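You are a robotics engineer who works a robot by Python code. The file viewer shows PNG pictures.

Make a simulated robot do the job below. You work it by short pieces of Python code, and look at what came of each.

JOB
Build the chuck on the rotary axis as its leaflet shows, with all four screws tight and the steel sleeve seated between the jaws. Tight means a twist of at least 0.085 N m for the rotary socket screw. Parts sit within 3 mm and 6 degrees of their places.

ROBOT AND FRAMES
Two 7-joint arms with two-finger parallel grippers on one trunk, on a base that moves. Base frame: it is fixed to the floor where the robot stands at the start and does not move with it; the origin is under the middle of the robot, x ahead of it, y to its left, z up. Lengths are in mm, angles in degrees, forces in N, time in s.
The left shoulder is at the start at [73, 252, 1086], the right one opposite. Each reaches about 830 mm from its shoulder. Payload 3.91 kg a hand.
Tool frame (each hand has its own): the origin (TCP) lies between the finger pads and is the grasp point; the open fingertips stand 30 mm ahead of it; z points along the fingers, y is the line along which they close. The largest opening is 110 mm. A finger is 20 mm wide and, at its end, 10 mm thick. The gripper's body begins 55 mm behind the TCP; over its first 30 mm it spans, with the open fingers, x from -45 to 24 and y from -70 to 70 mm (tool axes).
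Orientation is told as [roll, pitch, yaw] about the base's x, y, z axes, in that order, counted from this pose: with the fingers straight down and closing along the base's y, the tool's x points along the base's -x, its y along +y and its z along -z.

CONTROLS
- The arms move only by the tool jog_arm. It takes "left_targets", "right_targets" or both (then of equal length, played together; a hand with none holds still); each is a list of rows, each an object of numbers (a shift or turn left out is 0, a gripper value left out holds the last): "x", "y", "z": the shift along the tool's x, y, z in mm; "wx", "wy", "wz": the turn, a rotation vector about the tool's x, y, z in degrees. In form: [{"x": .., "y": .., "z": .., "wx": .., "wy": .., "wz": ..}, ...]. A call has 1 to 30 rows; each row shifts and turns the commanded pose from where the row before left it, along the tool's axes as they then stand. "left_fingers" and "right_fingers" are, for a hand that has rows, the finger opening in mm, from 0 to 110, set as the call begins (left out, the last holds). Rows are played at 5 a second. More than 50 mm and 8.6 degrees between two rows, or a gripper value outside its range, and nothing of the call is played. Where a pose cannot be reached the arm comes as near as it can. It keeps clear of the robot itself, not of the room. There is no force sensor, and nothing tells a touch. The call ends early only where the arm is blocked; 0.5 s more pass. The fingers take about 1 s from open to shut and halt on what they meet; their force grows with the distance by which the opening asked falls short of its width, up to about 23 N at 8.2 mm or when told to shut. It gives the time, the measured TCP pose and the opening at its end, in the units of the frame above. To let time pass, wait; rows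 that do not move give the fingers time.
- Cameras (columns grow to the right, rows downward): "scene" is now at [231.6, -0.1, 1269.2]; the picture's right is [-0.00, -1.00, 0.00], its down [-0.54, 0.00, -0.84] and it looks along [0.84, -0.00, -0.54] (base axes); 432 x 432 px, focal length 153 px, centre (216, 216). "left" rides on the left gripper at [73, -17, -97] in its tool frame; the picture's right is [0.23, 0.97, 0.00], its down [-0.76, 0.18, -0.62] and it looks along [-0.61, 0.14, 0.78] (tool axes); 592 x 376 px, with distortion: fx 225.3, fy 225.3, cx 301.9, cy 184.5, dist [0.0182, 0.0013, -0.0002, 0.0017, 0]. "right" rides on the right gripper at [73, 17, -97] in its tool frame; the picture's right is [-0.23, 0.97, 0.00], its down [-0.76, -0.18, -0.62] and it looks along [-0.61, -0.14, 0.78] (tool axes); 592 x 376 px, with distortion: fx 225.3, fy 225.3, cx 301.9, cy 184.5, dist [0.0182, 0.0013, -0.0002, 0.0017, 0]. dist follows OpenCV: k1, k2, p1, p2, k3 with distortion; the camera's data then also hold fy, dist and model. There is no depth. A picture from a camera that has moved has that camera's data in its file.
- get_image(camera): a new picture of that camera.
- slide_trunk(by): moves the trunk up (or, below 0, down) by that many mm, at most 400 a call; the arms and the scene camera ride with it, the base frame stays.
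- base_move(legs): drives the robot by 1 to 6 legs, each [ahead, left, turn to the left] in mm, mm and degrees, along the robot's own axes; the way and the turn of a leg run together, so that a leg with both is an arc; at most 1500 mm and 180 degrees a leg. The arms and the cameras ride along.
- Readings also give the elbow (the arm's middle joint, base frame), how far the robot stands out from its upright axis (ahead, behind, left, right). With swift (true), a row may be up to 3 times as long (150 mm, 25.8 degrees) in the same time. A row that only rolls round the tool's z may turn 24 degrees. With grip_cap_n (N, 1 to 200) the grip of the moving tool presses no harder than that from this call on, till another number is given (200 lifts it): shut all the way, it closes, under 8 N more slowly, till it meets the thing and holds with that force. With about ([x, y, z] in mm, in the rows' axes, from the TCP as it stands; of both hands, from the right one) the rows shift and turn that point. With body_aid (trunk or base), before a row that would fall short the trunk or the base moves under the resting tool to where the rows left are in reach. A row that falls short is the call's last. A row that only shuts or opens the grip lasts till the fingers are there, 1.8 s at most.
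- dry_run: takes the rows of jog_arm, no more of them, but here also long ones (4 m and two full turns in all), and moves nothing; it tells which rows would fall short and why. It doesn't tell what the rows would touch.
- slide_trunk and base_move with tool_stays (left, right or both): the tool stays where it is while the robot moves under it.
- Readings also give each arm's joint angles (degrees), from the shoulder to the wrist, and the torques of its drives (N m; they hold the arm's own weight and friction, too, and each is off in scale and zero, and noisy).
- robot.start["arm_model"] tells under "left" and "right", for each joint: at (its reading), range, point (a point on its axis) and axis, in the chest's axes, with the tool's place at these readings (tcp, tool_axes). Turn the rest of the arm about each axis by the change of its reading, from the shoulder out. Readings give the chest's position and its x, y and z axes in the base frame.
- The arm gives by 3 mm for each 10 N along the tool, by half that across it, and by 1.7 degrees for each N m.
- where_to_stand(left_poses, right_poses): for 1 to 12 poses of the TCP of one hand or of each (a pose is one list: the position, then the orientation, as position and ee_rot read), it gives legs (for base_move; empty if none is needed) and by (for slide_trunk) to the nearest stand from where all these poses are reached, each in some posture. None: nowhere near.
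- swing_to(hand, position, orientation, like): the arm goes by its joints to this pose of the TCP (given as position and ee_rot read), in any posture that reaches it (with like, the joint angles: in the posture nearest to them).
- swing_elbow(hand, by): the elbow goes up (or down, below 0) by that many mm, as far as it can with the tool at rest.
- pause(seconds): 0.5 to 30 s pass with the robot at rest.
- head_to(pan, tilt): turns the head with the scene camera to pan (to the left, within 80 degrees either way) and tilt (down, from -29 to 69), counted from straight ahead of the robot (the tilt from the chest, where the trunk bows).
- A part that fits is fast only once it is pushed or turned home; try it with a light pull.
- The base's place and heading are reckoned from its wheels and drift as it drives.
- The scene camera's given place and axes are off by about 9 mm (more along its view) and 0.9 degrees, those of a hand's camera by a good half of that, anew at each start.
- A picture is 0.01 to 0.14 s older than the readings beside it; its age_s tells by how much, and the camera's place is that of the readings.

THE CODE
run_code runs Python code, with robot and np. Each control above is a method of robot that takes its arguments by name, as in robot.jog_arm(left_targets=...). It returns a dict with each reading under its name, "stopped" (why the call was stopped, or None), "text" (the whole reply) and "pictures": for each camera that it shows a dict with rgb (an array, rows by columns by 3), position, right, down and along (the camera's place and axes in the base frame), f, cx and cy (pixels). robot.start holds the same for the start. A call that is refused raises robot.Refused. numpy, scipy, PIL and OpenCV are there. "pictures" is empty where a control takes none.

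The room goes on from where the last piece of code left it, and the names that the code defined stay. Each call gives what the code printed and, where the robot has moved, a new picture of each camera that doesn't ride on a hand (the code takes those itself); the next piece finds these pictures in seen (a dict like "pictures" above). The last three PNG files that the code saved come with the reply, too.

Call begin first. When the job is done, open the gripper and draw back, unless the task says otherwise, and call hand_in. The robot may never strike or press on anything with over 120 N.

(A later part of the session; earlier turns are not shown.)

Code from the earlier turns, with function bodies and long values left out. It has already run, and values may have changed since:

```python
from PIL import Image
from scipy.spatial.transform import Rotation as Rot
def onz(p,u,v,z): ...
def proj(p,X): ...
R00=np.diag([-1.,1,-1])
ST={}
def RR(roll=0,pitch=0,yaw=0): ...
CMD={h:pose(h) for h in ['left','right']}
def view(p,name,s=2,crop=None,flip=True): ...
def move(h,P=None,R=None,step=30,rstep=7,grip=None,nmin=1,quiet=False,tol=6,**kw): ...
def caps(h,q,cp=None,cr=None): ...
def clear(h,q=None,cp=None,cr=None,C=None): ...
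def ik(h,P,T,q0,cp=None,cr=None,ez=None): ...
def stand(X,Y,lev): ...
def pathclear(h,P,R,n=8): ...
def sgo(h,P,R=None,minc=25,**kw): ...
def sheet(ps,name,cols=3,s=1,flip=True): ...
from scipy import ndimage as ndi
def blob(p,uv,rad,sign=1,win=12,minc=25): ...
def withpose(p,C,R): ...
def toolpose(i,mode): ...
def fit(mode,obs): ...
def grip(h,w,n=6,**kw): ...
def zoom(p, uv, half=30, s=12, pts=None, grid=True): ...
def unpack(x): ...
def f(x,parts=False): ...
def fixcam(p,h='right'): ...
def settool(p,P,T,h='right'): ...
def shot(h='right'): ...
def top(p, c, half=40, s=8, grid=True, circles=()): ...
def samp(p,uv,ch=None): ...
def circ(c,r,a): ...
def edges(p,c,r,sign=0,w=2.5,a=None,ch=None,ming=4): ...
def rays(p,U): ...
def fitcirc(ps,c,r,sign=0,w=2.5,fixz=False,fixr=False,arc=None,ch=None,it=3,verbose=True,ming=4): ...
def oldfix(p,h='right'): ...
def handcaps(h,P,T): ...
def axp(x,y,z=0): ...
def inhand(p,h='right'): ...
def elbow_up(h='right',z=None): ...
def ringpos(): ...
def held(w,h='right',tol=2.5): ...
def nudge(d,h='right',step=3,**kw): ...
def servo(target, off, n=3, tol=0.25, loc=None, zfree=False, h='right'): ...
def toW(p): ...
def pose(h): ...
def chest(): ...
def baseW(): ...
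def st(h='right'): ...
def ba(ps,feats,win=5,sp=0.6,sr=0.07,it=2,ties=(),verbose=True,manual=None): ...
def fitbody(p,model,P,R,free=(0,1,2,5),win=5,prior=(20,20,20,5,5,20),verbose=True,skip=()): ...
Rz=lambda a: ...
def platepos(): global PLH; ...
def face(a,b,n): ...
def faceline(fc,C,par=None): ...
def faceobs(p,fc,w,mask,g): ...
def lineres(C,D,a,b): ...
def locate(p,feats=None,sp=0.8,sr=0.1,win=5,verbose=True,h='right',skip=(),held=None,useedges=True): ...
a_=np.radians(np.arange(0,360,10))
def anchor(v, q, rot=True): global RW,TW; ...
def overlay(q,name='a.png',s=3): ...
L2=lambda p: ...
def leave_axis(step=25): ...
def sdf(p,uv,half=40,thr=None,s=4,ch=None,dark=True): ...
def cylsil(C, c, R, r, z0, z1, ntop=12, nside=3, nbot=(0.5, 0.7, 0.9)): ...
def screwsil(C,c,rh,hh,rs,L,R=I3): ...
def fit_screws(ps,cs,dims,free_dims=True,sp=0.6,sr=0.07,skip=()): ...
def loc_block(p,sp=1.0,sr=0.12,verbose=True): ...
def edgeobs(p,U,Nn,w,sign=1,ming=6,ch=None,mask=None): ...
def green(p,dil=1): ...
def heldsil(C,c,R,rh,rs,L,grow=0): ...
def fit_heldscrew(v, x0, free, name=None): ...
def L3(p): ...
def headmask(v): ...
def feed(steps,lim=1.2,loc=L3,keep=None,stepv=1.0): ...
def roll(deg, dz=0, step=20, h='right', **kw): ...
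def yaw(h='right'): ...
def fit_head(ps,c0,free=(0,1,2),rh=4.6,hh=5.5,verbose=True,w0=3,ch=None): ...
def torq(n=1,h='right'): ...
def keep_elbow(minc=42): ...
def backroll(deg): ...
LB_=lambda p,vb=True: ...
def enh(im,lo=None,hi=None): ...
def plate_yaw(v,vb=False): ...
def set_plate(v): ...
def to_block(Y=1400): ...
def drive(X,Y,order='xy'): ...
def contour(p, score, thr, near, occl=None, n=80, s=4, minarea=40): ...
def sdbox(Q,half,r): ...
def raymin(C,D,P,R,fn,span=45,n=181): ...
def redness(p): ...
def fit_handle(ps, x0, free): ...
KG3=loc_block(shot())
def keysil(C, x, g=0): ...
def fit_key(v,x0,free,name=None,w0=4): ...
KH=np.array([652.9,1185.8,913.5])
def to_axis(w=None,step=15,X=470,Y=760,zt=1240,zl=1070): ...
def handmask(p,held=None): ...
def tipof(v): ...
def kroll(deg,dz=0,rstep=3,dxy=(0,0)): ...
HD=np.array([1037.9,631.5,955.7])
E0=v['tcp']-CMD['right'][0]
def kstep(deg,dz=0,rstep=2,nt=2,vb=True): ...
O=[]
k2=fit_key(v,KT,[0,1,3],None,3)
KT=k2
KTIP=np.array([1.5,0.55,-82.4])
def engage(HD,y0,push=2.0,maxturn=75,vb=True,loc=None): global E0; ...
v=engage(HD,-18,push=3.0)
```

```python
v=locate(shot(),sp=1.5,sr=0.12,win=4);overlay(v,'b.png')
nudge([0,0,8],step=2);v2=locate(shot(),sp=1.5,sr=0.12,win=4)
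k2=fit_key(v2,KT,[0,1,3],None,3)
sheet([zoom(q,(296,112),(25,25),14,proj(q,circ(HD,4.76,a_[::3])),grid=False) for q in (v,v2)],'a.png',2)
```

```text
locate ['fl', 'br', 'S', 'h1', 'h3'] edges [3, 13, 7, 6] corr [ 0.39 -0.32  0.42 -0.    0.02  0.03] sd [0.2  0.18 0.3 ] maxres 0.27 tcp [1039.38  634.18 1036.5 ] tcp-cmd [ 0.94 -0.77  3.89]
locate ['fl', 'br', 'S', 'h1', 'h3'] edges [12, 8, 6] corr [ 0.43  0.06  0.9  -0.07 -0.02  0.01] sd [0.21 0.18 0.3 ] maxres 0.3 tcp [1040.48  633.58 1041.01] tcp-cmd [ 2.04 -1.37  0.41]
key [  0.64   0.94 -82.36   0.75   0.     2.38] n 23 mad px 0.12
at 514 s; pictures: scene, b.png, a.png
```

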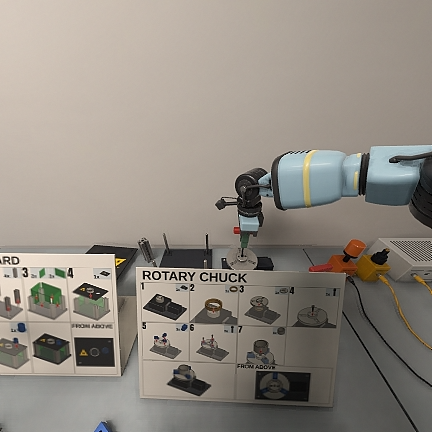

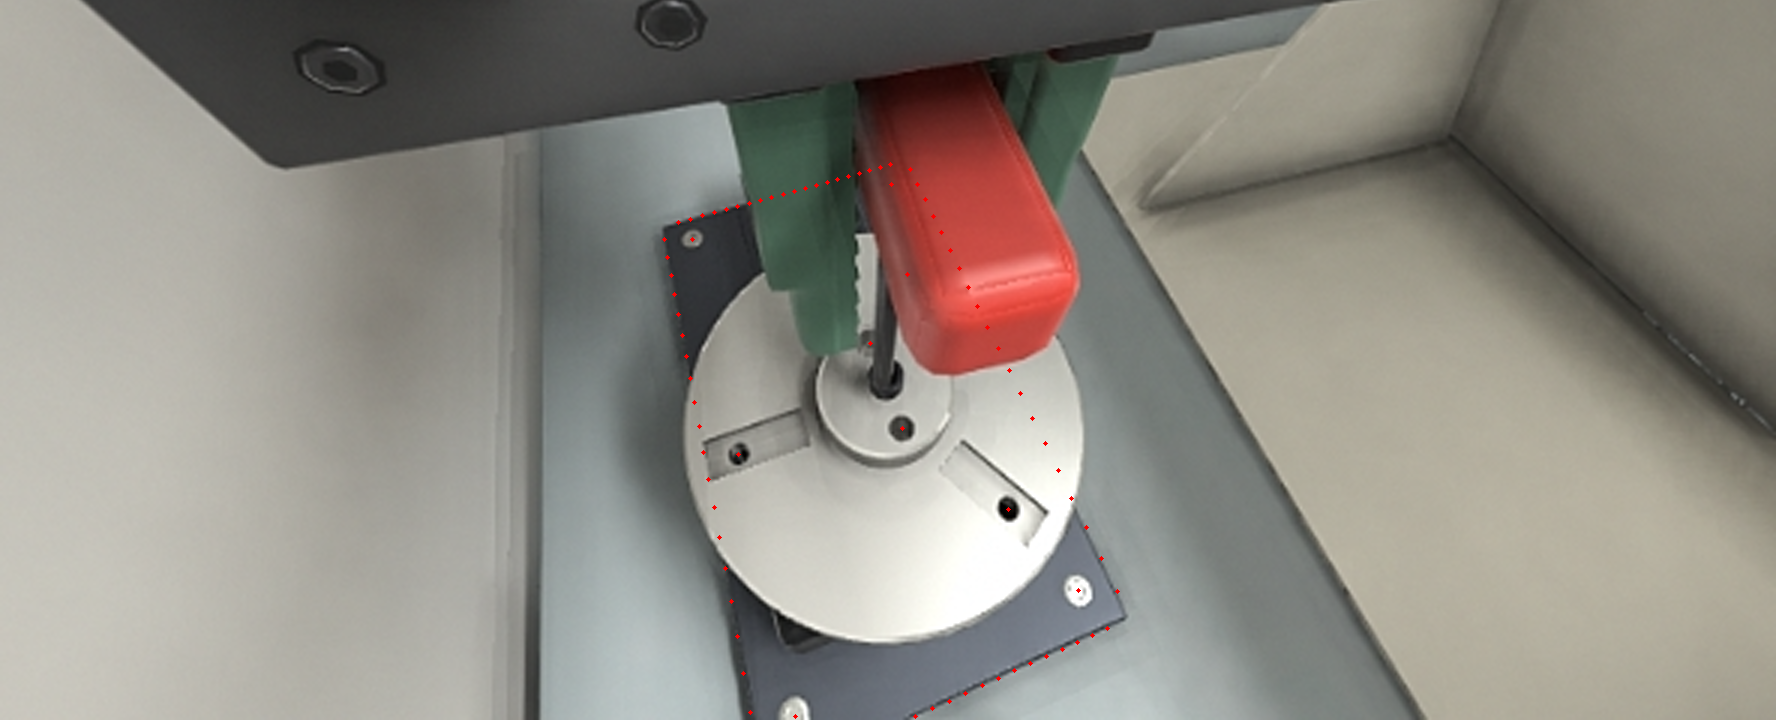

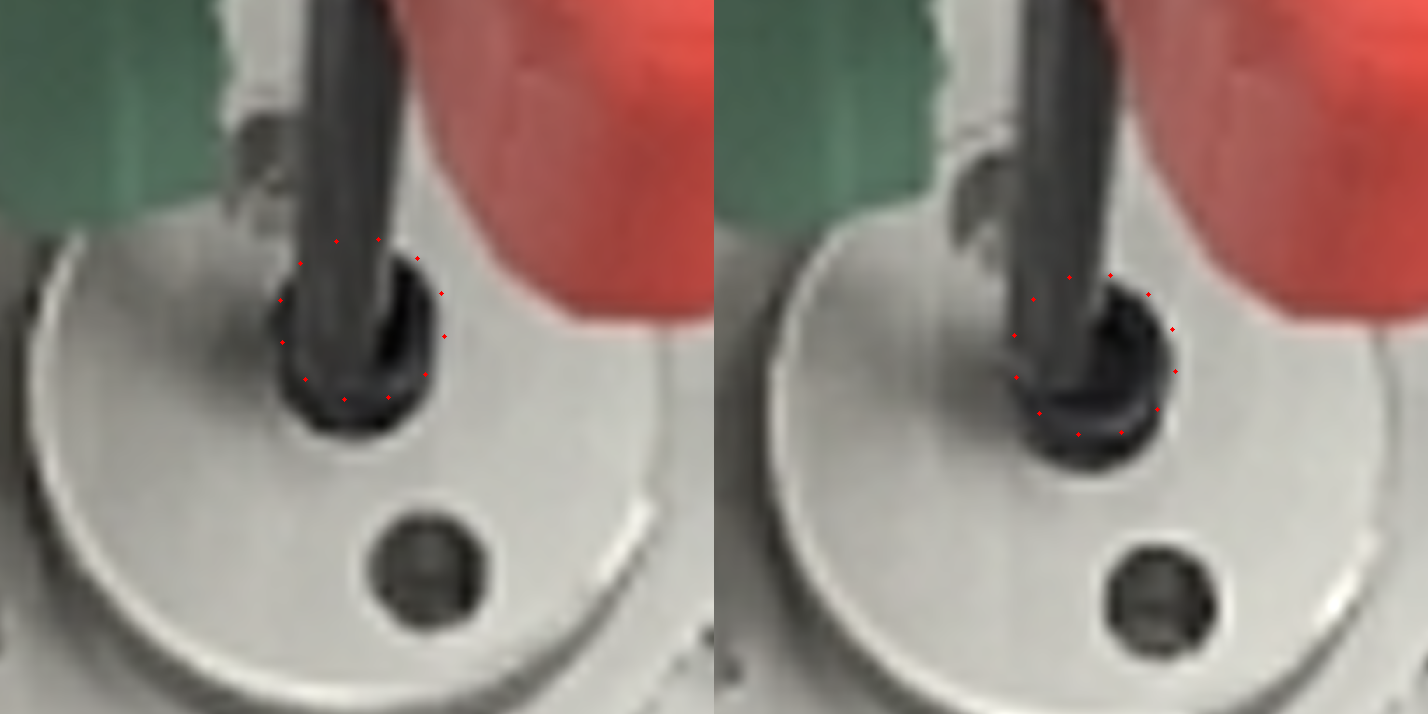

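```python
def measure_key():
    global KT,KTIP
    v=L3(shot());KT=fit_key(v,KT,[0,1,3],None,3);KTIP=KT[:3].copy();return v
def kstep(deg,dz=0,rstep=2,nt=2,vb=True,keep=None,gain=0.6):
    global VL
    dxy=(0,0) if keep is None else np.clip(gain*(keep[:2]-tipof(VL)[:2]),-0.6,0.6)
    kroll(deg,dz,rstep,dxy);t=torq(nt);v=L3(shot());VL=v
    ang=Rot.from_matrix(v['T']@CMD['right'][1].T).as_rotvec(degrees=True)[2]
    if vb: print(round(yaw(),1),'tip',tipof(v),'lag',v['tcp']-CMD['right'][0]-E0,'ang',round(ang,2),'grip',ST['right_grip_width'],'t7',t)
    return v,t
def engage(HD,y0,push=2.0,maxturn=70,vb=True,dirn=1):
    global E0,VL
    R2=RR(0,0,y0)
    sgo('right',HD+[0,0,7]-R2@R00@KTIP,R2,step=6,quiet=True,minc=12);keep_elbow()
    v=servo(HD+[0,0,2.0],KTIP,4,loc=L3,tol=0.3);E0=v['tcp']-CMD['right'][0];VL=v
    v,t=kstep(0,HD[2]-0.5-tipof(v)[2],nt=1,vb=vb,keep=HD)
    v,t=kstep(0,-2.3,nt=1,vb=vb,keep=HD)
    turned=0
    while tipof(v)[2]>HD[2]-2.1 and turned<maxturn:
        v,t=kstep(4*dirn,nt=1,vb=vb,keep=HD);turned+=4
    if tipof(v)[2]>HD[2]-2.1: print('NOT ENGAGED');return None
    v,t=kstep(0,-(0.9+push),nt=1,vb=vb)
    print('engaged depth',round(HD[2]-tipof(v)[2],2),'at yaw',round(yaw(),1));return v
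HD=np.array([1038.1,631.6,955.7])
sgo('right',[1050,622,1050],RR(0,0,-20),quiet=True);v=measure_key()
Image.fromarray(enh(top(v,HD,7.1,40,grid=False))).save('a.png')
v=engage(HD,-20,push=3.0)
```

```text
key [  2.16   0.33 -82.36   0.22   0.     2.38] n 27 mad px 0.09
   point [1038.94  630.47  963.97] error [-0.84  1.13 -6.27]
   point [1037.93  631.72  956.27] error [ 0.17 -0.12  1.43]
   point [1037.87  632.09  959.67] error [ 0.23 -0.49 -1.97]
   point [1039.    630.6   956.85] error [-0.9   1.    0.85]
-20.0 tip [1038.14  631.97  956.6 ] lag [-0.35  0.75  1.4 ] ang -0.39 grip 17.5 t7 [-0.05]
-20.0 tip [1038.61  631.98  954.57] lag [0.18 1.02 1.67] ang -0.36 grip 16.7 t7 [-0.11]
-24.0 tip [1036.73  632.08  953.04] lag [-0.76  1.4   0.16] ang -0.1 grip 17.1 t7 [-0.16]
-24.0 tip [1037.23  631.97  950.4 ] lag [-0.63  1.39  1.4 ] ang -0.1 grip 17.0 t7 [-0.06]
engaged depth 5.3 at yaw -24.0
at 525 s; pictures: scene, a.png
```

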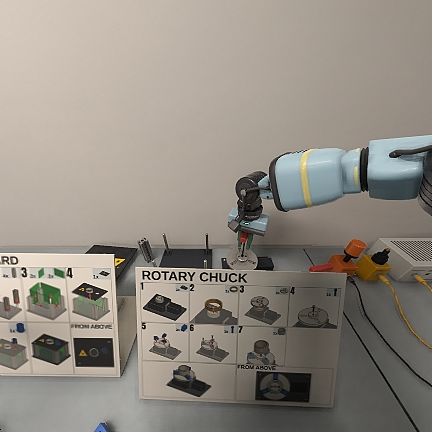

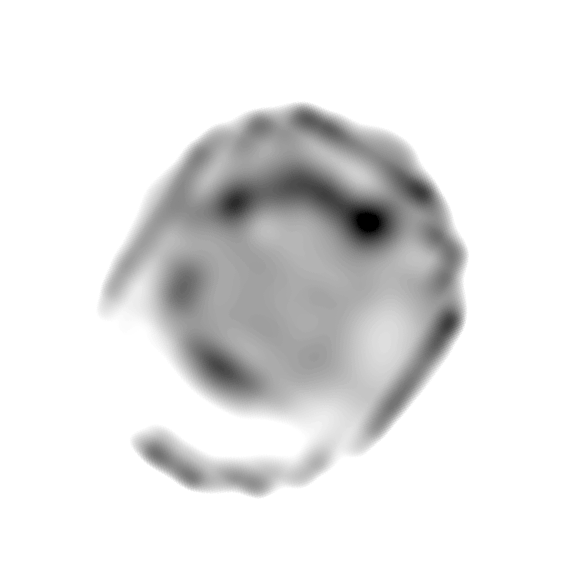

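```python
v2=locate(shot(),sp=1.5,sr=0.12,win=4);overlay(v2,'b.png')
sheet([zoom(q,(290,122),(60,60),7,proj(q,circ(HD,4.76,a_[::3])),grid=False) for q in (KG3,v2)],'a.png',2)
```

```text
locate ['fr', 'S', 'h2', 'h3'] edges [25, 3, 15, 7, 19, 21] corr [ 0.36  0.88  1.12  0.08 -0.01  0.01] sd [0.15 0.15 0.18] maxres 0.08 tcp [1035.29  632.46 1032.76] tcp-cmd [ 0.61 -0.37  2.37]
at 525 s; pictures: b.png, a.png
```

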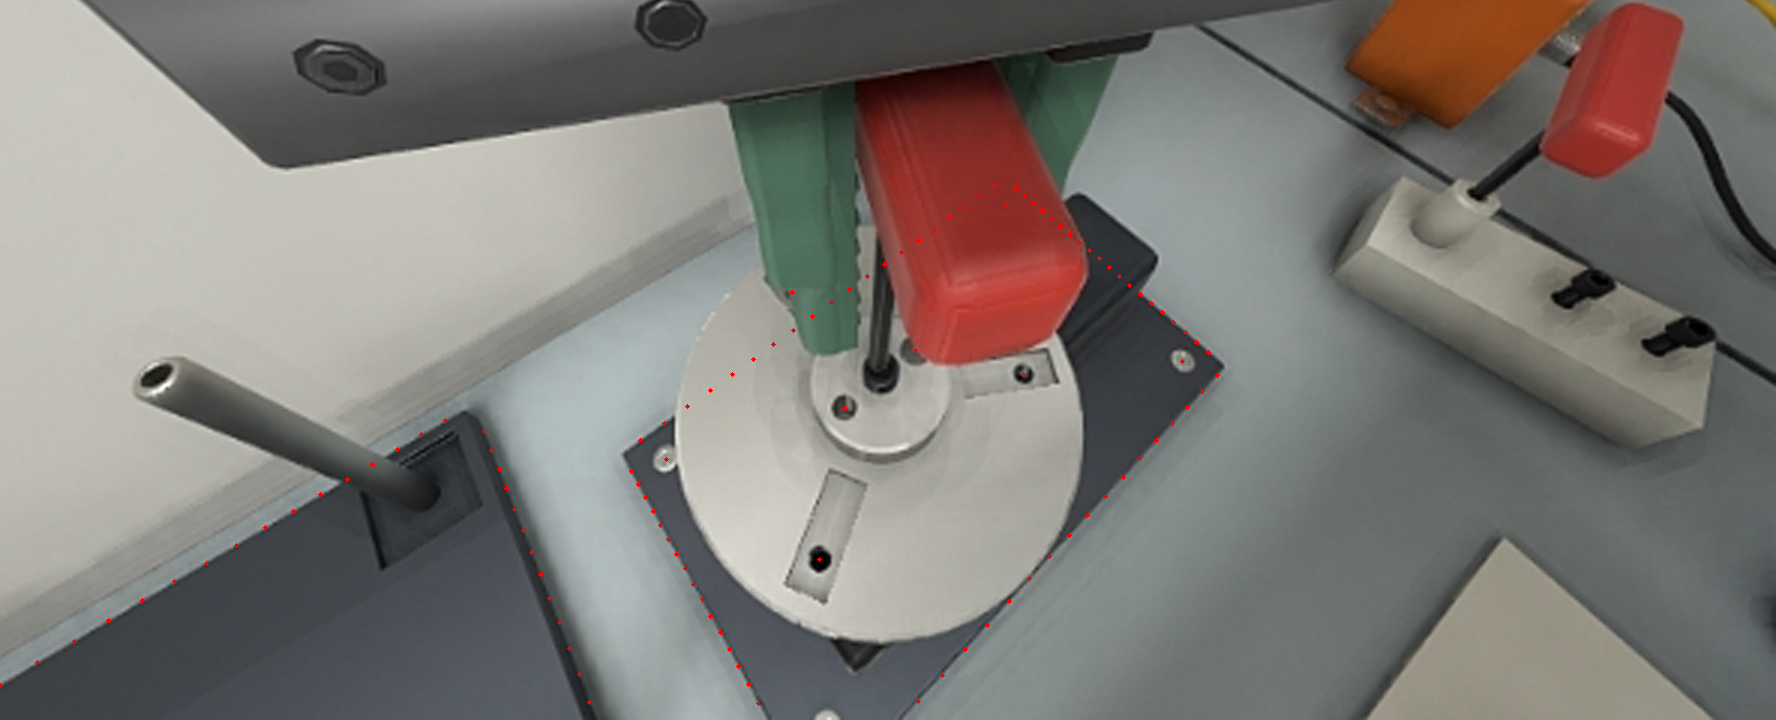

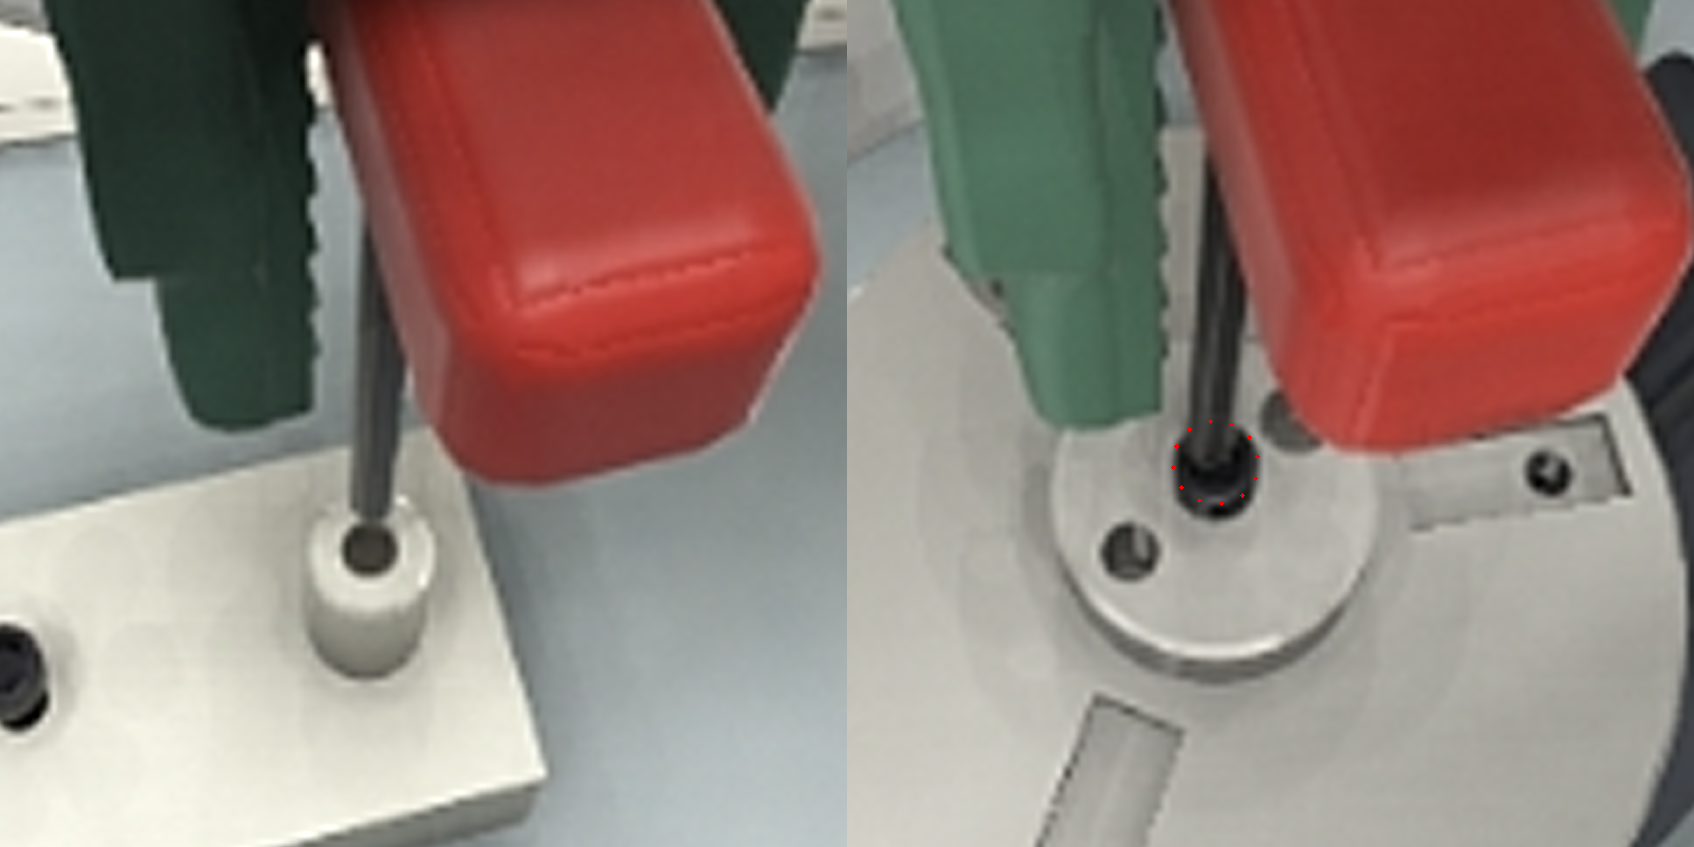

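```python
nudge([0,0,14],step=3)
sgo('right',[1024,631.4,1040],RR(0,0,0),step=8,quiet=True)
v=servo([1024,631.4,1032],[0,0,0],2,loc=L3)
def probe(zsurf,nmax=12):
    zs=[L3(shot())['tcp'][2]];c0=CMD['right'][0][2]
    for i in range(nmax):
        nudge([0,0,-0.8],step=0.8);zs.append(L3(shot())['tcp'][2])
        if len(zs)>3 and zs[-3]-zs[-1]<0.25 and (zs[-1]-zs[0])-(CMD['right'][0][2]-c0)>1.0: break
    print(np.array(zs));nudge([0,0,8],step=2);return zsurf-zs[-1]
KT[2]=probe(948.45);print(KT[2],ST['right_grip_width'])
nudge([-6,8,6]);v=L3(shot());KT=fit_key(v,KT,[0,1,3],'a.png',4);KTIP=KT[:3].copy()
```

```text
point [1024.67  629.61 1041.88] error [-0.67  1.79 -9.88]
   point [1024.24  631.71 1032.14] error [-0.24 -0.31 -0.14]
[1032.14 1030.82 1030.75 1029.42 1028.21 1028.54 1027.53 1026.22 1025.58 1025.53 1025.56]
-77.10617812091732 17.0
key [  5.35   0.41 -77.11   0.74   0.     2.38] n 27 mad px 0.12
at 537 s; pictures: scene, a.png
```

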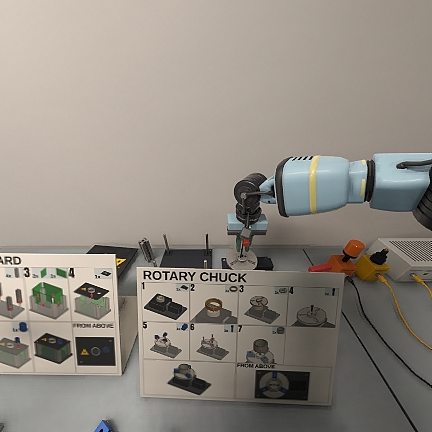

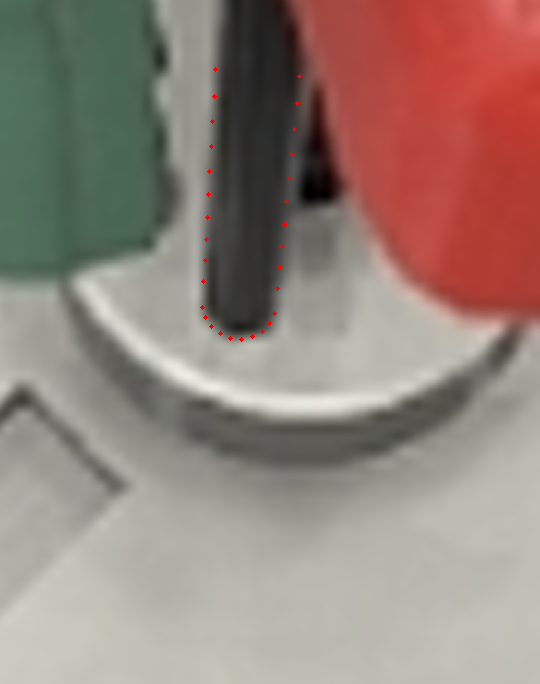

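```python
def leave_axis(step=25,zt=1240,w=None):
    P,R=CMD['right'];chk=(lambda:held(w)) if w is not None else (lambda:None)
    sgo('right',[min(P[0],1040),P[1],1110],step=step,quiet=True,minc=12);chk()
    sgo('right',[1005,600,zt-20],RR(0,0,-10),step=step,quiet=True);chk()
    sgo('right',[920,590,zt],RR(0,0,-10),step=step,quiet=True);chk()
def to_block(Y=1400,zt=1240,w=None,step=25,zl=1080,hover=(650,1275)):
    leave_axis(step,zt,w);drive(265,Y,'xy')
    sgo('right',[hover[0],hover[1],zl],RR(0,0,0),quiet=True,step=step);v=shot();q=loc_block(v,sp=8,sr=0.1)
    q=loc_block(settool(v,q['tcp'],q['T']),sp=2,sr=0.1);anchor(v,q,rot=False);return q
q=to_block(zt=1262,w=17,step=15,zl=1070,hover=(650,1215))
def loc_holder(p,vb=True):
    # the holder's mouth and the screws together
    q=loc_block(p,verbose=False);b=blob(q,proj(q,KH)[0],3.3*225/np.linalg.norm(KH-q['position']),-1,4)
    if b is not None:
        d=KH-onz(q,*b,KH[2]);q=settool(q,q['tcp']+d,q['T'])
        if vb: print('mouth corr',d)
    return q
RK=RR(0,2.5,3.7)
sgo('right',KH+[0,0,25]-RK@R00@KTIP,RK,step=10);v=measure_key.__globals__['shot']()
KT=fit_key(v,KT,[0,1,3],None,3);KTIP=KT[:3].copy()
v=servo(KH+[0,0,20],KTIP,3,loc=loc_holder)
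view(v,'a.png',2)
```

```text
base [ 262.71 1400.42] -0.36
block [1, 2, 3] [0] corr [-0.79  2.28  0.48 -0.04  0.04  0.06] mad 0.4 tcp [ 648.68 1217.66 1070.07]
block [1, 2, 3] [0] corr [ 0.11  0.09  0.14 -0.04  0.03  0.04] mad 0.36 tcp [ 648.8  1217.76 1070.22]
anchored by [-0.68  2.37  0.  ] 0
right at [ 650.94 1185.46 1015.1 ] [0.2  2.3  4.04] err [-0.01  0.2  -0.67] [ 0.21 -0.19  0.33] grip 17.0
key [  5.46   0.27 -77.11   1.22   0.     2.38] n 28 mad px 0.1
mouth corr [ 0.05 -0.42  0.  ]
   point [ 653.2  1184.99  938.99] error [-0.3   0.81 -5.49]
mouth corr [ 0.05 -0.43  0.  ]
   point [ 653.29 1186.26  933.74] error [-0.39 -0.46 -0.24]
mouth corr [ 0.02 -0.38  0.  ]
   point [ 653.06 1185.44  934.1 ] error [-0.16  0.36 -0.6 ]
at 557 s; pictures: scene, a.png
```

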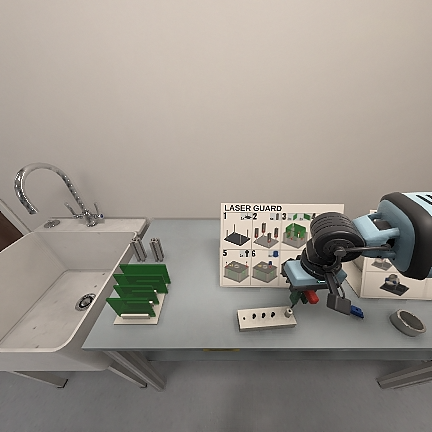

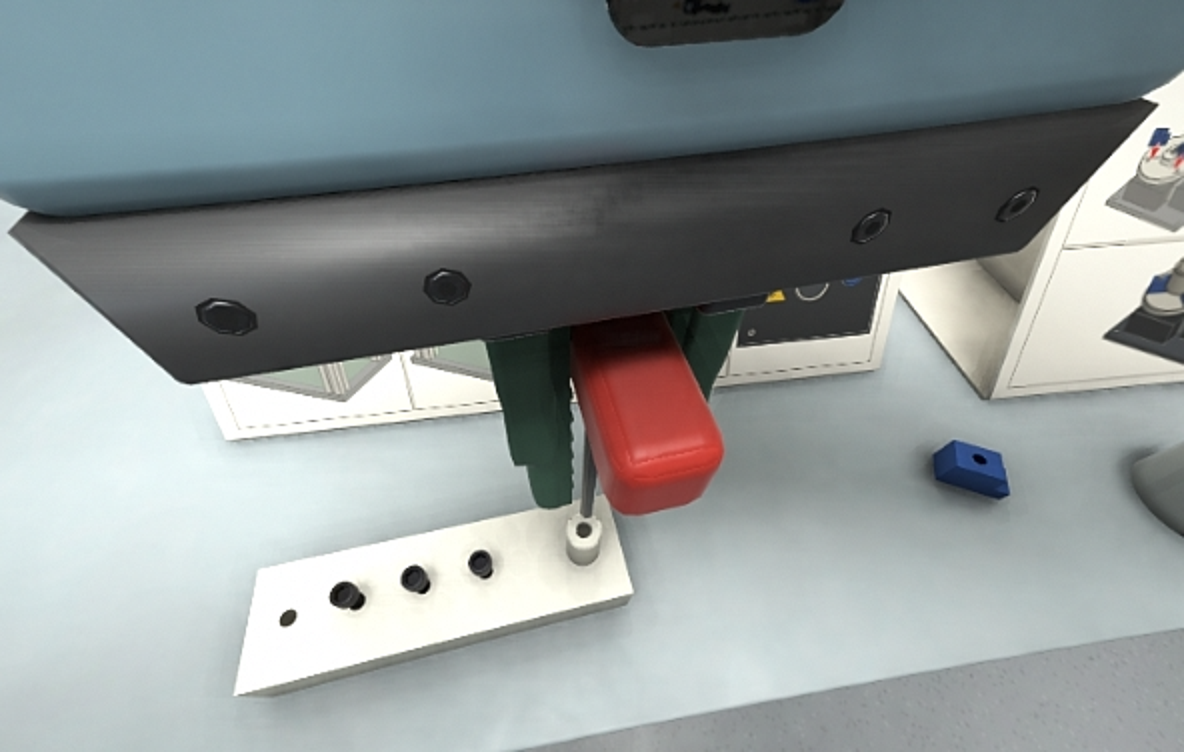

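```python
def handle_px(v):
    m=ndi.binary_opening(redness(v)>55);m[190:]=False;m[:,:200]=False;m[:,330:]=False;yy,xx=np.nonzero(m[:175]);return np.array([xx.mean(),yy.mean(),m.sum()/100.])
def loc_holder2(p):
    q=loc_block(p,verbose=False);return settool(q,q['tcp']+[0.04,-0.4,0],q['T'])
v=servo(KH+[0,0,2],KTIP,4,loc=loc_holder2,tol=0.3);h0=handle_px(v);O=[v]
e0=v['tcp']-CMD['right'][0]
for dz in (-2,-2,-2,-4):
    nudge([0,0,dz],step=1.5);v=loc_holder2(shot());O.append(v);print(tipof(v),v['tcp']-CMD['right'][0]-e0,handle_px(v)-h0)
    if (v['tcp']-CMD['right'][0]-e0)[2]>1.8 or abs(handle_px(v)-h0)[1]>0.7: break
sheet([zoom(q,(298,118),(18,22),8,grid=False) for q in O],'a.png',6)
```

```text
point [ 653.17 1185.46  933.77] error [ -0.27   0.34 -18.27]
   point [ 653.09 1186.23  915.07] error [-0.19 -0.43  0.43]
   point [ 651.87 1186.25  916.09] error [ 1.03 -0.45 -0.59]
   point [ 653.41 1185.61  915.38] error [-0.51  0.19  0.12]
[ 652.68 1185.9   912.63] [-0.73  0.19 -0.75] [-0.03  0.14 -0.09]
[ 652.81 1186.04  910.83] [-0.6   0.38 -0.55] [ 0.09 -0.01  0.28]
[ 652.57 1186.09  908.44] [-1.    0.44 -0.95] [-0.11  0.09 -0.17]
[ 652.68 1186.1   904.72] [-0.94  0.48 -0.67] [ 0.11 -0.1   0.47]
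at 563 s; pictures: scene, a.png
```

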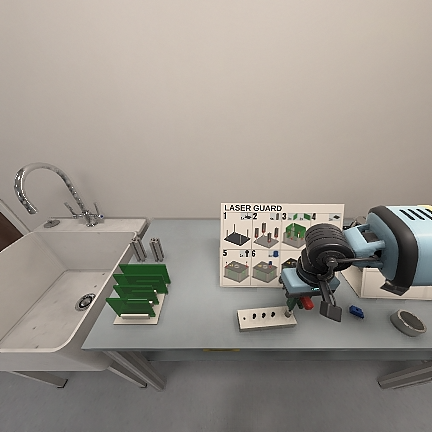

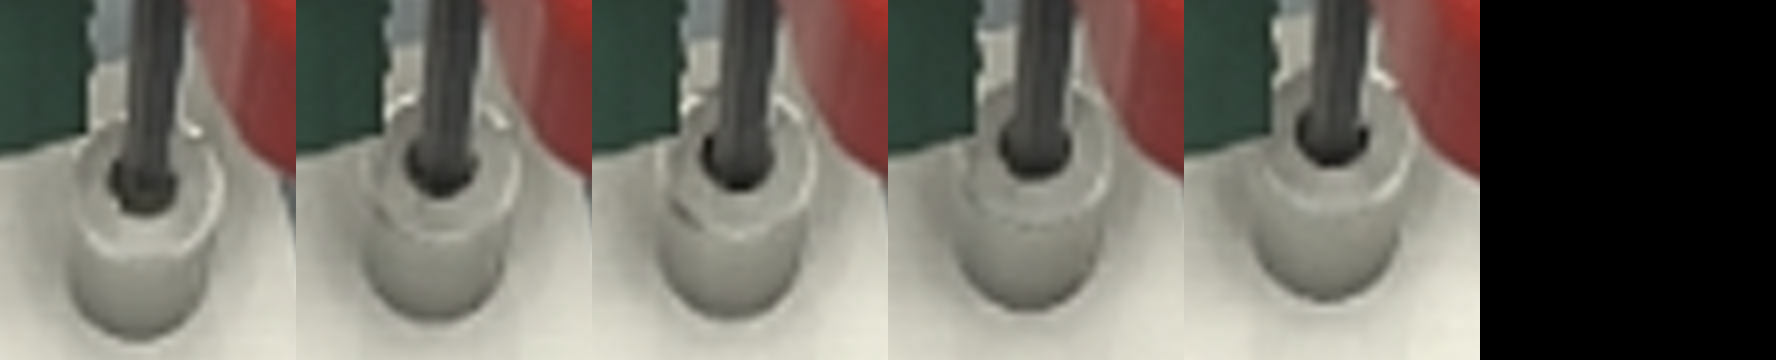

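```python
for dz in (-12,-12,-12):
    nudge([0,0,dz],step=3);v=loc_holder2(shot());print(tipof(v),v['tcp']-CMD['right'][0]-e0,handle_px(v)-h0)
    if (v['tcp']-CMD['right'][0]-e0)[2]>1.8 or abs(handle_px(v)-h0)[1]>1.5: break
grip('right',36);
move('right',[652.8,1186,965],RR(0,0,3.7),step=8,quiet=True)
v=servo([652.9,1185.9,962],[0,0,0],3,loc=loc_holder2);KG4=v
print(grip('right',0,7));w=ST['right_grip_width'];KG5=loc_holder2(shot());print(KG5['tcp'])
nudge([0,0,10],step=3);nudge([0,0,58],step=6);KG6=loc_holder(shot());held(w)
nudge([25,0,10],step=10);v=shot()
KT=fit_key(v,[0,0.3,865.2-KG5['tcp'][2],0,0,2.38],[0,1,3],None,4);KTIP=KT[:3].copy()
sheet([zoom(q,(296,122),(50,60),4,grid=False) for q in (KG4,KG5,KG6,v)],'a.png',4)
```

```text
[ 652.77 1186.01  893.07] [-0.77  0.15 -0.32] [ 0.16 -0.01  0.2 ]
[ 652.58 1185.96  881.03] [-0.92  0.21 -0.36] [ 0.25 -0.03  0.33]
[ 652.4  1186.2   869.21] [-1.16  0.52 -0.17] [ 0.03  0.23 -0.22]
   point [ 652.76 1187.07  965.84] error [ 0.14 -1.17 -3.84]
   point [ 652.69 1185.94  962.21] error [ 0.21 -0.04 -0.21]
17.2
[ 652.71 1185.79  962.12]
key [ -0.09   0.26 -96.92   0.07   0.     2.38] n 22 mad px 0.09
at 576 s; pictures: scene, a.png
```

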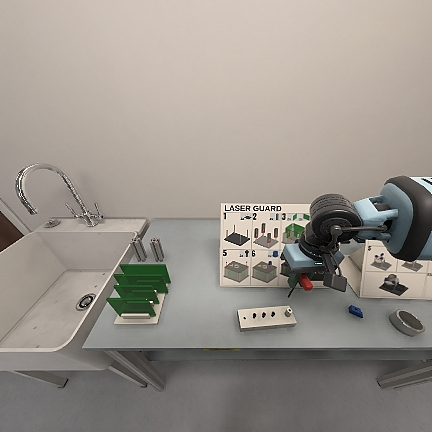

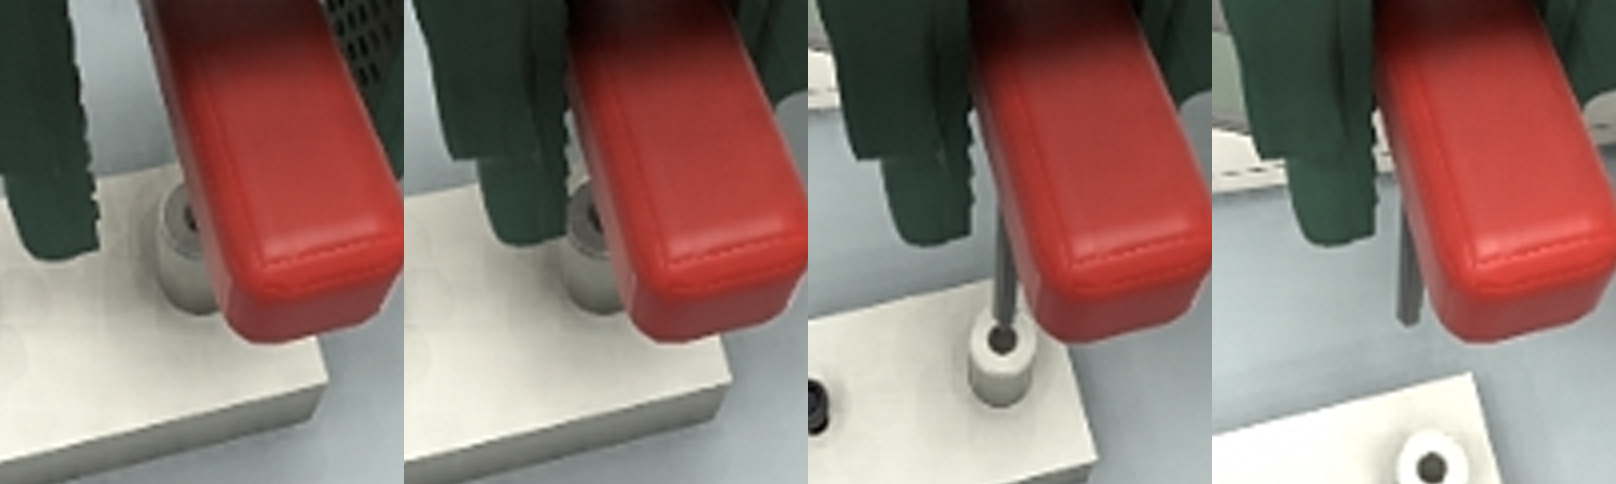

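```python
HELD=np.vstack([circ([0,0,-20],4,a_),circ([0,0,-98],4,a_)])
q=to_axis(w,zt=1277,zl=1105)
sgo('right',[1048,620,1066],RR(0,0,-20),quiet=True,step=10);v=measure_key();h0=handle_px(v)
def kstep(deg,dz=0,rstep=2,nt=2,vb=True,keep=None,gain=0.6):
    global VL
    dxy=(0,0) if keep is None else np.clip(gain*(keep[:2]-tipof(VL)[:2]),-0.6,0.6)
    kroll(deg,dz,rstep,dxy);t=torq(nt);v=L3(shot());VL=v
    ang=Rot.from_matrix(v['T']@CMD['right'][1].T).as_rotvec(degrees=True)[2]
    if vb: print(round(yaw(),1),'tip',tipof(v),'lag',v['tcp']-CMD['right'][0]-E0,'ang',round(ang,2),'grip',ST['right_grip_width'],'t7',t,'hdl',handle_px(v)-h0)
    return v,t
v=engage(HD,-20,push=2.0)
Image.fromarray(zoom(VL,(298,108),(25,25),14,proj(VL,circ(HD,4.76,a_[::3])),grid=False)[::-1,::-1]).save('a.png')
```

```text
base [476.03 734.8 ] -0.56
locate ['fl', 'fr'] edges [28, 8, 7, 27, 28] corr [ 1.72  9.72 -0.01  0.03 -0.12  0.3 ] sd [1.03 0.85 0.35] maxres 0.12 tcp [1028.26  598.4  1105.83] tcp-cmd [0.26 8.4  0.83]
locate ['fl', 'fr'] edges [28, 8, 7, 27, 28] corr [-0.14  0.03  0.02 -0.   -0.03  0.01] sd [0.68 0.61 0.34] maxres 0.1 tcp [1028.12  598.43 1105.85] tcp-cmd [0.12 8.43 0.85]
anchored by [1.58 9.74 0.  ] 0.31
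  elbow [ 783.06  444.11 1402.3 ] q [149.9, 11.2, -144.1, 79.8, -36.9, 65.3, -144.7] [(84, 'wrist', 'wall'), (88, 'body', 'wall'), (88, 'fore2', 'wall')]
key [ -0.46   0.39 -96.92   0.23   0.     2.38] n 20 mad px 0.04
   point [1037.77  630.81  963.35] error [ 0.33  0.79 -5.65]
   point [1037.74  630.42  957.3 ] error [0.36 1.18 0.4 ]
   point [1037.74  632.12  957.63] error [ 0.36 -0.52  0.07]
   point [1037.79  632.2   958.38] error [ 0.31 -0.6  -0.68]
-20.0 tip [1038.51  631.46  955.83] lag [ 0.71 -0.5   0.63] ang -0.2 grip 17.2 t7 [-0.12] hdl [0.01 0.02 0.32]
-20.0 tip [1038.08  631.93  955.03] lag [ 0.01 -0.11  2.13] ang -0.22 grip 17.2 t7 [-0.12] hdl [0.07 0.06 0.04]
-24.0 tip [1038.2   631.95  955.05] lag [0.36 0.07 2.15] ang 0.16 grip 17.2 t7 [-0.11] hdl [-0.17 -0.03  0.23]
-28.0 tip [1038.26  631.9   954.99] lag [0.44 0.03 2.08] ang 0.13 grip 17.2 t7 [-0.09] hdl [-0.35 -0.14  0.11]
-32.0 tip [1038.23  631.87  953.8 ] lag [0.86 0.48 0.9 ] ang 0.14 grip 17.2 t7 [-0.08] hdl [-0.48 -0.14 -0.05]
-36.0 tip [1038.45  631.57  953.14] lag [1.51 0.13 0.24] ang -0.02 grip 17.2 t7 [-0.09] hdl [-0.66 -0.15 -0.25]
-36.0 tip [1038.48  631.37  952.75] lag [1.17 0.   2.75] ang -0.04 grip 17.2 t7 [-0.08] hdl [-0.56 -0.17  0.15]
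engaged depth 2.95 at yaw -36.0
at 603 s; pictures: scene, a.png
```

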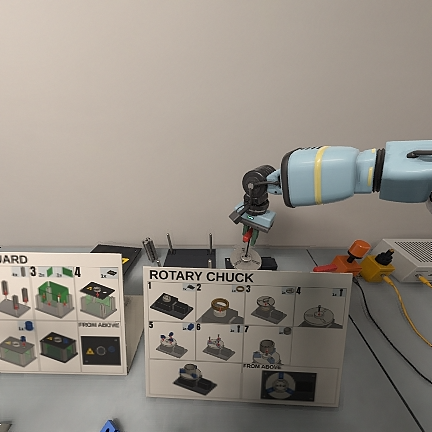

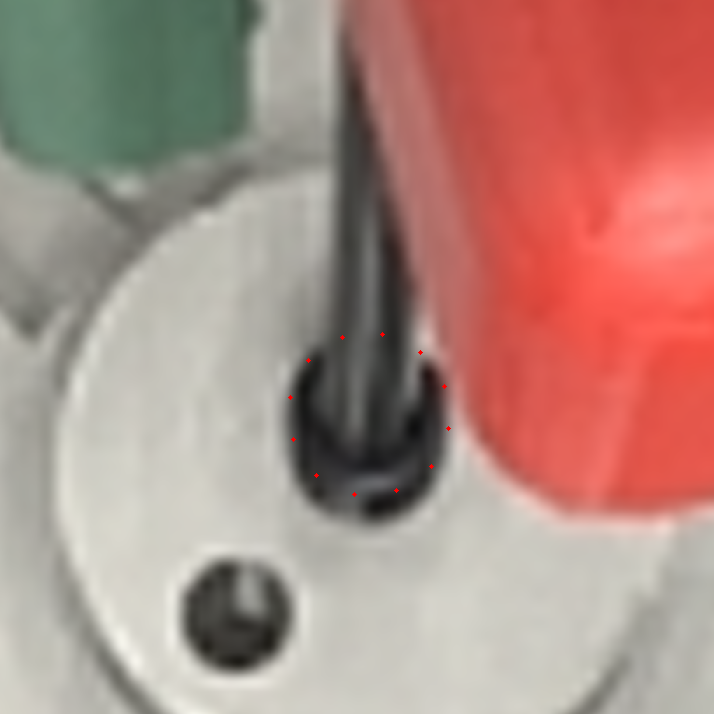

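```python
print('zero',torq(6))
for i in range(40):
    v,t=kstep(1,nt=3,rstep=1)
    if abs(t.mean()+0.1)>0.11 or tipof(v)[2]>954: break
```

```text
zero [-0.08 -0.1  -0.08 -0.09 -0.08 -0.09]
-37.0 tip [1038.49  631.32  952.7 ] lag [ 1.06 -0.17  2.7 ] ang -0.09 grip 17.2 t7 [-0.06 -0.1  -0.07] hdl [-0.84 -0.27 -1.22]
-38.0 tip [1038.54  631.33  952.69] lag [ 0.96 -0.26  2.69] ang 0.02 grip 17.2 t7 [-0.09 -0.1  -0.12] hdl [-0.77 -0.2  -0.74]
-39.0 tip [1038.53  631.3   952.8 ] lag [0.71 0.11 2.8 ] ang -0.03 grip 17.2 t7 [-0.06 -0.06 -0.11] hdl [-0.71 -0.18 -0.28]
-40.0 tip [1038.58  631.29  952.64] lag [ 0.7  -0.05  2.64] ang -0.04 grip 17.2 t7 [-0.04 -0.11 -0.1 ] hdl [-0.92 -0.22 -1.23]
-41.0 tip [1038.68  631.29  952.65] lag [ 1.01 -0.15  2.65] ang -0.08 grip 17.2 t7 [-0.12 -0.1  -0.12] hdl [-1.23 -0.22 -2.92]
-42.0 tip [1038.69  631.3   952.73] lag [ 0.93 -0.21  2.72] ang -0.1 grip 17.2 t7 [-0.05 -0.09 -0.1 ] hdl [-0.85 -0.21 -0.51]
-43.0 tip [1038.68  631.3   952.68] lag [0.74 0.1  2.68] ang 0.14 grip 17.2 t7 [-0.08 -0.13 -0.09] hdl [-0.98 -0.23 -1.18]
-44.0 tip [1038.72  631.28  952.61] lag [0.7  0.01 2.61] ang 0.1 grip 17.2 t7 [-0.13 -0.09 -0.12] hdl [-1.05 -0.22 -1.17]
-45.0 tip [1038.7   631.29  952.67] lag [1.59 0.03 2.67] ang 0.12 grip 17.2 t7 [-0.07 -0.06 -0.1 ] hdl [-1.05 -0.19 -0.91]
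-46.0 tip [1038.8   631.32  952.67] lag [1.01 0.04 2.67] ang 0.15 grip 17.2 t7 [-0.07 -0.1  -0.07] hdl [-1.11 -0.18 -1.18]
-47.0 tip [1038.98  631.34  952.72] lag [1.38 0.11 2.72] ang 0.19 grip 17.2 t7 [-0.08 -0.09 -0.1 ] hdl [-1.04 -0.2  -0.31]
-48.0 tip [1038.94  631.23  952.66] lag [ 1.18 -0.42  2.66] ang 0.17 grip 17.2 t7 [-0.1  -0.09 -0.06] hdl [-1.14 -0.2  -0.78]
-49.0 tip [1038.97  631.27  952.53] lag [1.08 0.36 2.53] ang 0.29 grip 17.2 t7 [-0.07 -0.1  -0.09] hdl [-1.02 -0.19 -0.1 ]
-50.0 tip [1039.02  631.29  952.55] lag [1.09 0.12 2.55] ang 0.34 grip 17.2 t7 [-0.09 -0.12 -0.12] hdl [-1.32 -0.23 -1.19]
-51.0 tip [1039.03  631.18  952.35] lag [ 1.42 -0.24  2.35] ang 0.19 grip 17.2 t7 [-0.08 -0.08 -0.1 ] hdl [-1.04 -0.2   0.06]
-52.0 tip [1039.03  631.16  952.45] lag [ 1.29 -0.25  2.45] ang 0.18 grip 17.2 t7 [-0.08 -0.07 -0.08] hdl [-1.08 -0.18 -0.19]
-53.0 tip [1039.03  631.19  952.45] lag [ 1.17 -0.18  2.45] ang 0.24 grip 17.2 t7 [-0.08 -0.1  -0.11] hdl [-1.06 -0.16  0.02]
-54.0 tip [1039.06  631.26  952.68] lag [ 1.07 -0.08  2.68] ang 0.31 grip 17.2 t7 [-0.07 -0.11 -0.09] hdl [-1.29 -0.14 -0.65]
-55.0 tip [1039.04  631.25  952.62] lag [ 1.95 -0.21  2.62] ang 0.22 grip 17.2 t7 [-0.1  -0.09 -0.1 ] hdl [-1.38 -0.14 -0.82]
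-56.0 tip [1039.08  631.19  952.7 ] lag [ 1.37 -0.09  2.7 ] ang -0.11 grip 17.2 t7 [-0.11 -0.11 -0.06] hdl [-1.21 -0.15 -0.22]
-57.0 tip [1039.13  631.17  952.51] lag [ 1.34 -0.2   2.51] ang 0.12 grip 17.2 t7 [-0.08 -0.08 -0.11] hdl [-1.29 -0.17 -0.4 ]
-58.0 tip [1039.16  631.19  952.62] lag [ 1.3  -0.15  2.62] ang 0.14 grip 17.2 t7 [-0.03 -0.1  -0.08] hdl [-1.25 -0.17 -0.31]
-59.0 tip [1039.13  631.19  952.76] lag [ 1.02 -0.23  2.75] ang 0.09 grip 17.2 t7 [-0.06 -0.12 -0.08] hdl [-1.29 -0.13 -0.34]
-60.0 tip [1039.11  631.21  953.08] lag [1.71 0.65 3.08] ang 0.06 grip 17.2 t7 [-0.13 -0.11 -0.11] hdl [-1.29 -0.17 -0.34]
-61.0 tip [1039.18  631.13  952.95] lag [1.77 0.51 2.95] ang 0.03 grip 17.2 t7 [-0.08 -0.1  -0.12] hdl [-1.27 -0.16 -0.24]
-62.0 tip [1039.19  631.15  952.83] lag [1.73 0.44 2.83] ang 0.04 grip 17.2 t7 [-0.09 -0.08 -0.09] hdl [-1.23 -0.17 -0.15]
-63.0 tip [1039.13  631.07  952.86] lag [1.56 0.22 2.86] ang 0.01 grip 17.2 t7 [-0.1  -0.1  -0.08] hdl [-1.36 -0.12 -0.41]
-64.0 tip [1039.12  631.03  952.73] lag [1.5  0.03 2.73] ang 0.04 grip 17.2 t7 [-0.06 -0.07 -0.12] hdl [-1.27 -0.18 -0.07]
-65.0 tip [1039.15  631.02  952.91] lag [1.44 0.09 2.91] ang 0.05 grip 17.2 t7 [-0.07 -0.09 -0.06] hdl [-1.15 -0.16  0.31]
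-66.0 tip [1039.15  631.08  953.15] lag [1.25 0.15 3.15] ang 0.11 grip 17.2 t7 [-0.06 -0.08 -0.09] hdl [-1.29 -0.18 -0.1 ]
-67.0 tip [1039.14  631.    952.89] lag [ 1.21 -0.08  2.89] ang 0.14 grip 17.2 t7 [-0.07 -0.1  -0.06] hdl [-1.35 -0.2  -0.32]
-68.0 tip [1039.06  631.05  953.04] lag [ 1.62 -0.04  3.04] ang 0.02 grip 17.2 t7 [-0.12 -0.09 -0.1 ] hdl [-1.44 -0.1  -0.59]
-69.0 tip [1039.09  631.    952.84] lag [1.64 0.02 2.84] ang -0.01 grip 17.2 t7 [-0.09 -0.11 -0.1 ] hdl [-1.48 -0.13 -0.71]
-70.0 tip [1039.13  631.02  953.08] lag [1.55 0.06 3.08] ang -0.05 grip 17.2 t7 [-0.06 -0.08 -0.06] hdl [-1.33 -0.19 -0.04]
-71.0 tip [1039.13  630.92  952.88] lag [ 1.63 -0.19  2.88] ang -0.06 grip 17.2 t7 [-0.08 -0.11 -0.11] hdl [-1.46 -0.14 -0.58]
-72.0 tip [1039.11  630.98  952.95] lag [ 1.58 -0.12  2.95] ang -0.03 grip 17.2 t7 [-0.08 -0.11 -0.11] hdl [-1.25 -0.18  0.18]
-73.0 tip [1039.16  630.91  952.75] lag [ 1.58 -0.22  2.75] ang -0.06 grip 17.2 t7 [-0.1  -0.12 -0.07] hdl [-1.45 -0.19 -0.39]
-74.0 tip [1039.09  630.85  952.64] lag [1.09 0.   2.64] ang -0.1 grip 17.2 t7 [-0.09 -0.09 -0.1 ] hdl [-1.67 -0.18 -1.08]
-75.0 tip [1039.12  630.87  952.61] lag [1.33 0.02 2.61] ang 0.03 grip 17.2 t7 [-0.1  -0.08 -0.11] hdl [-1.33 -0.19 -0.05]
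-76.0 tip [1039.15  630.93  952.85] lag [1.41 0.1  2.85] ang -0.0 grip 17.2 t7 [-0.03 -0.07 -0.12] hdl [-1.39 -0.21 -0.11]
at 663 s; pictures: scene
```

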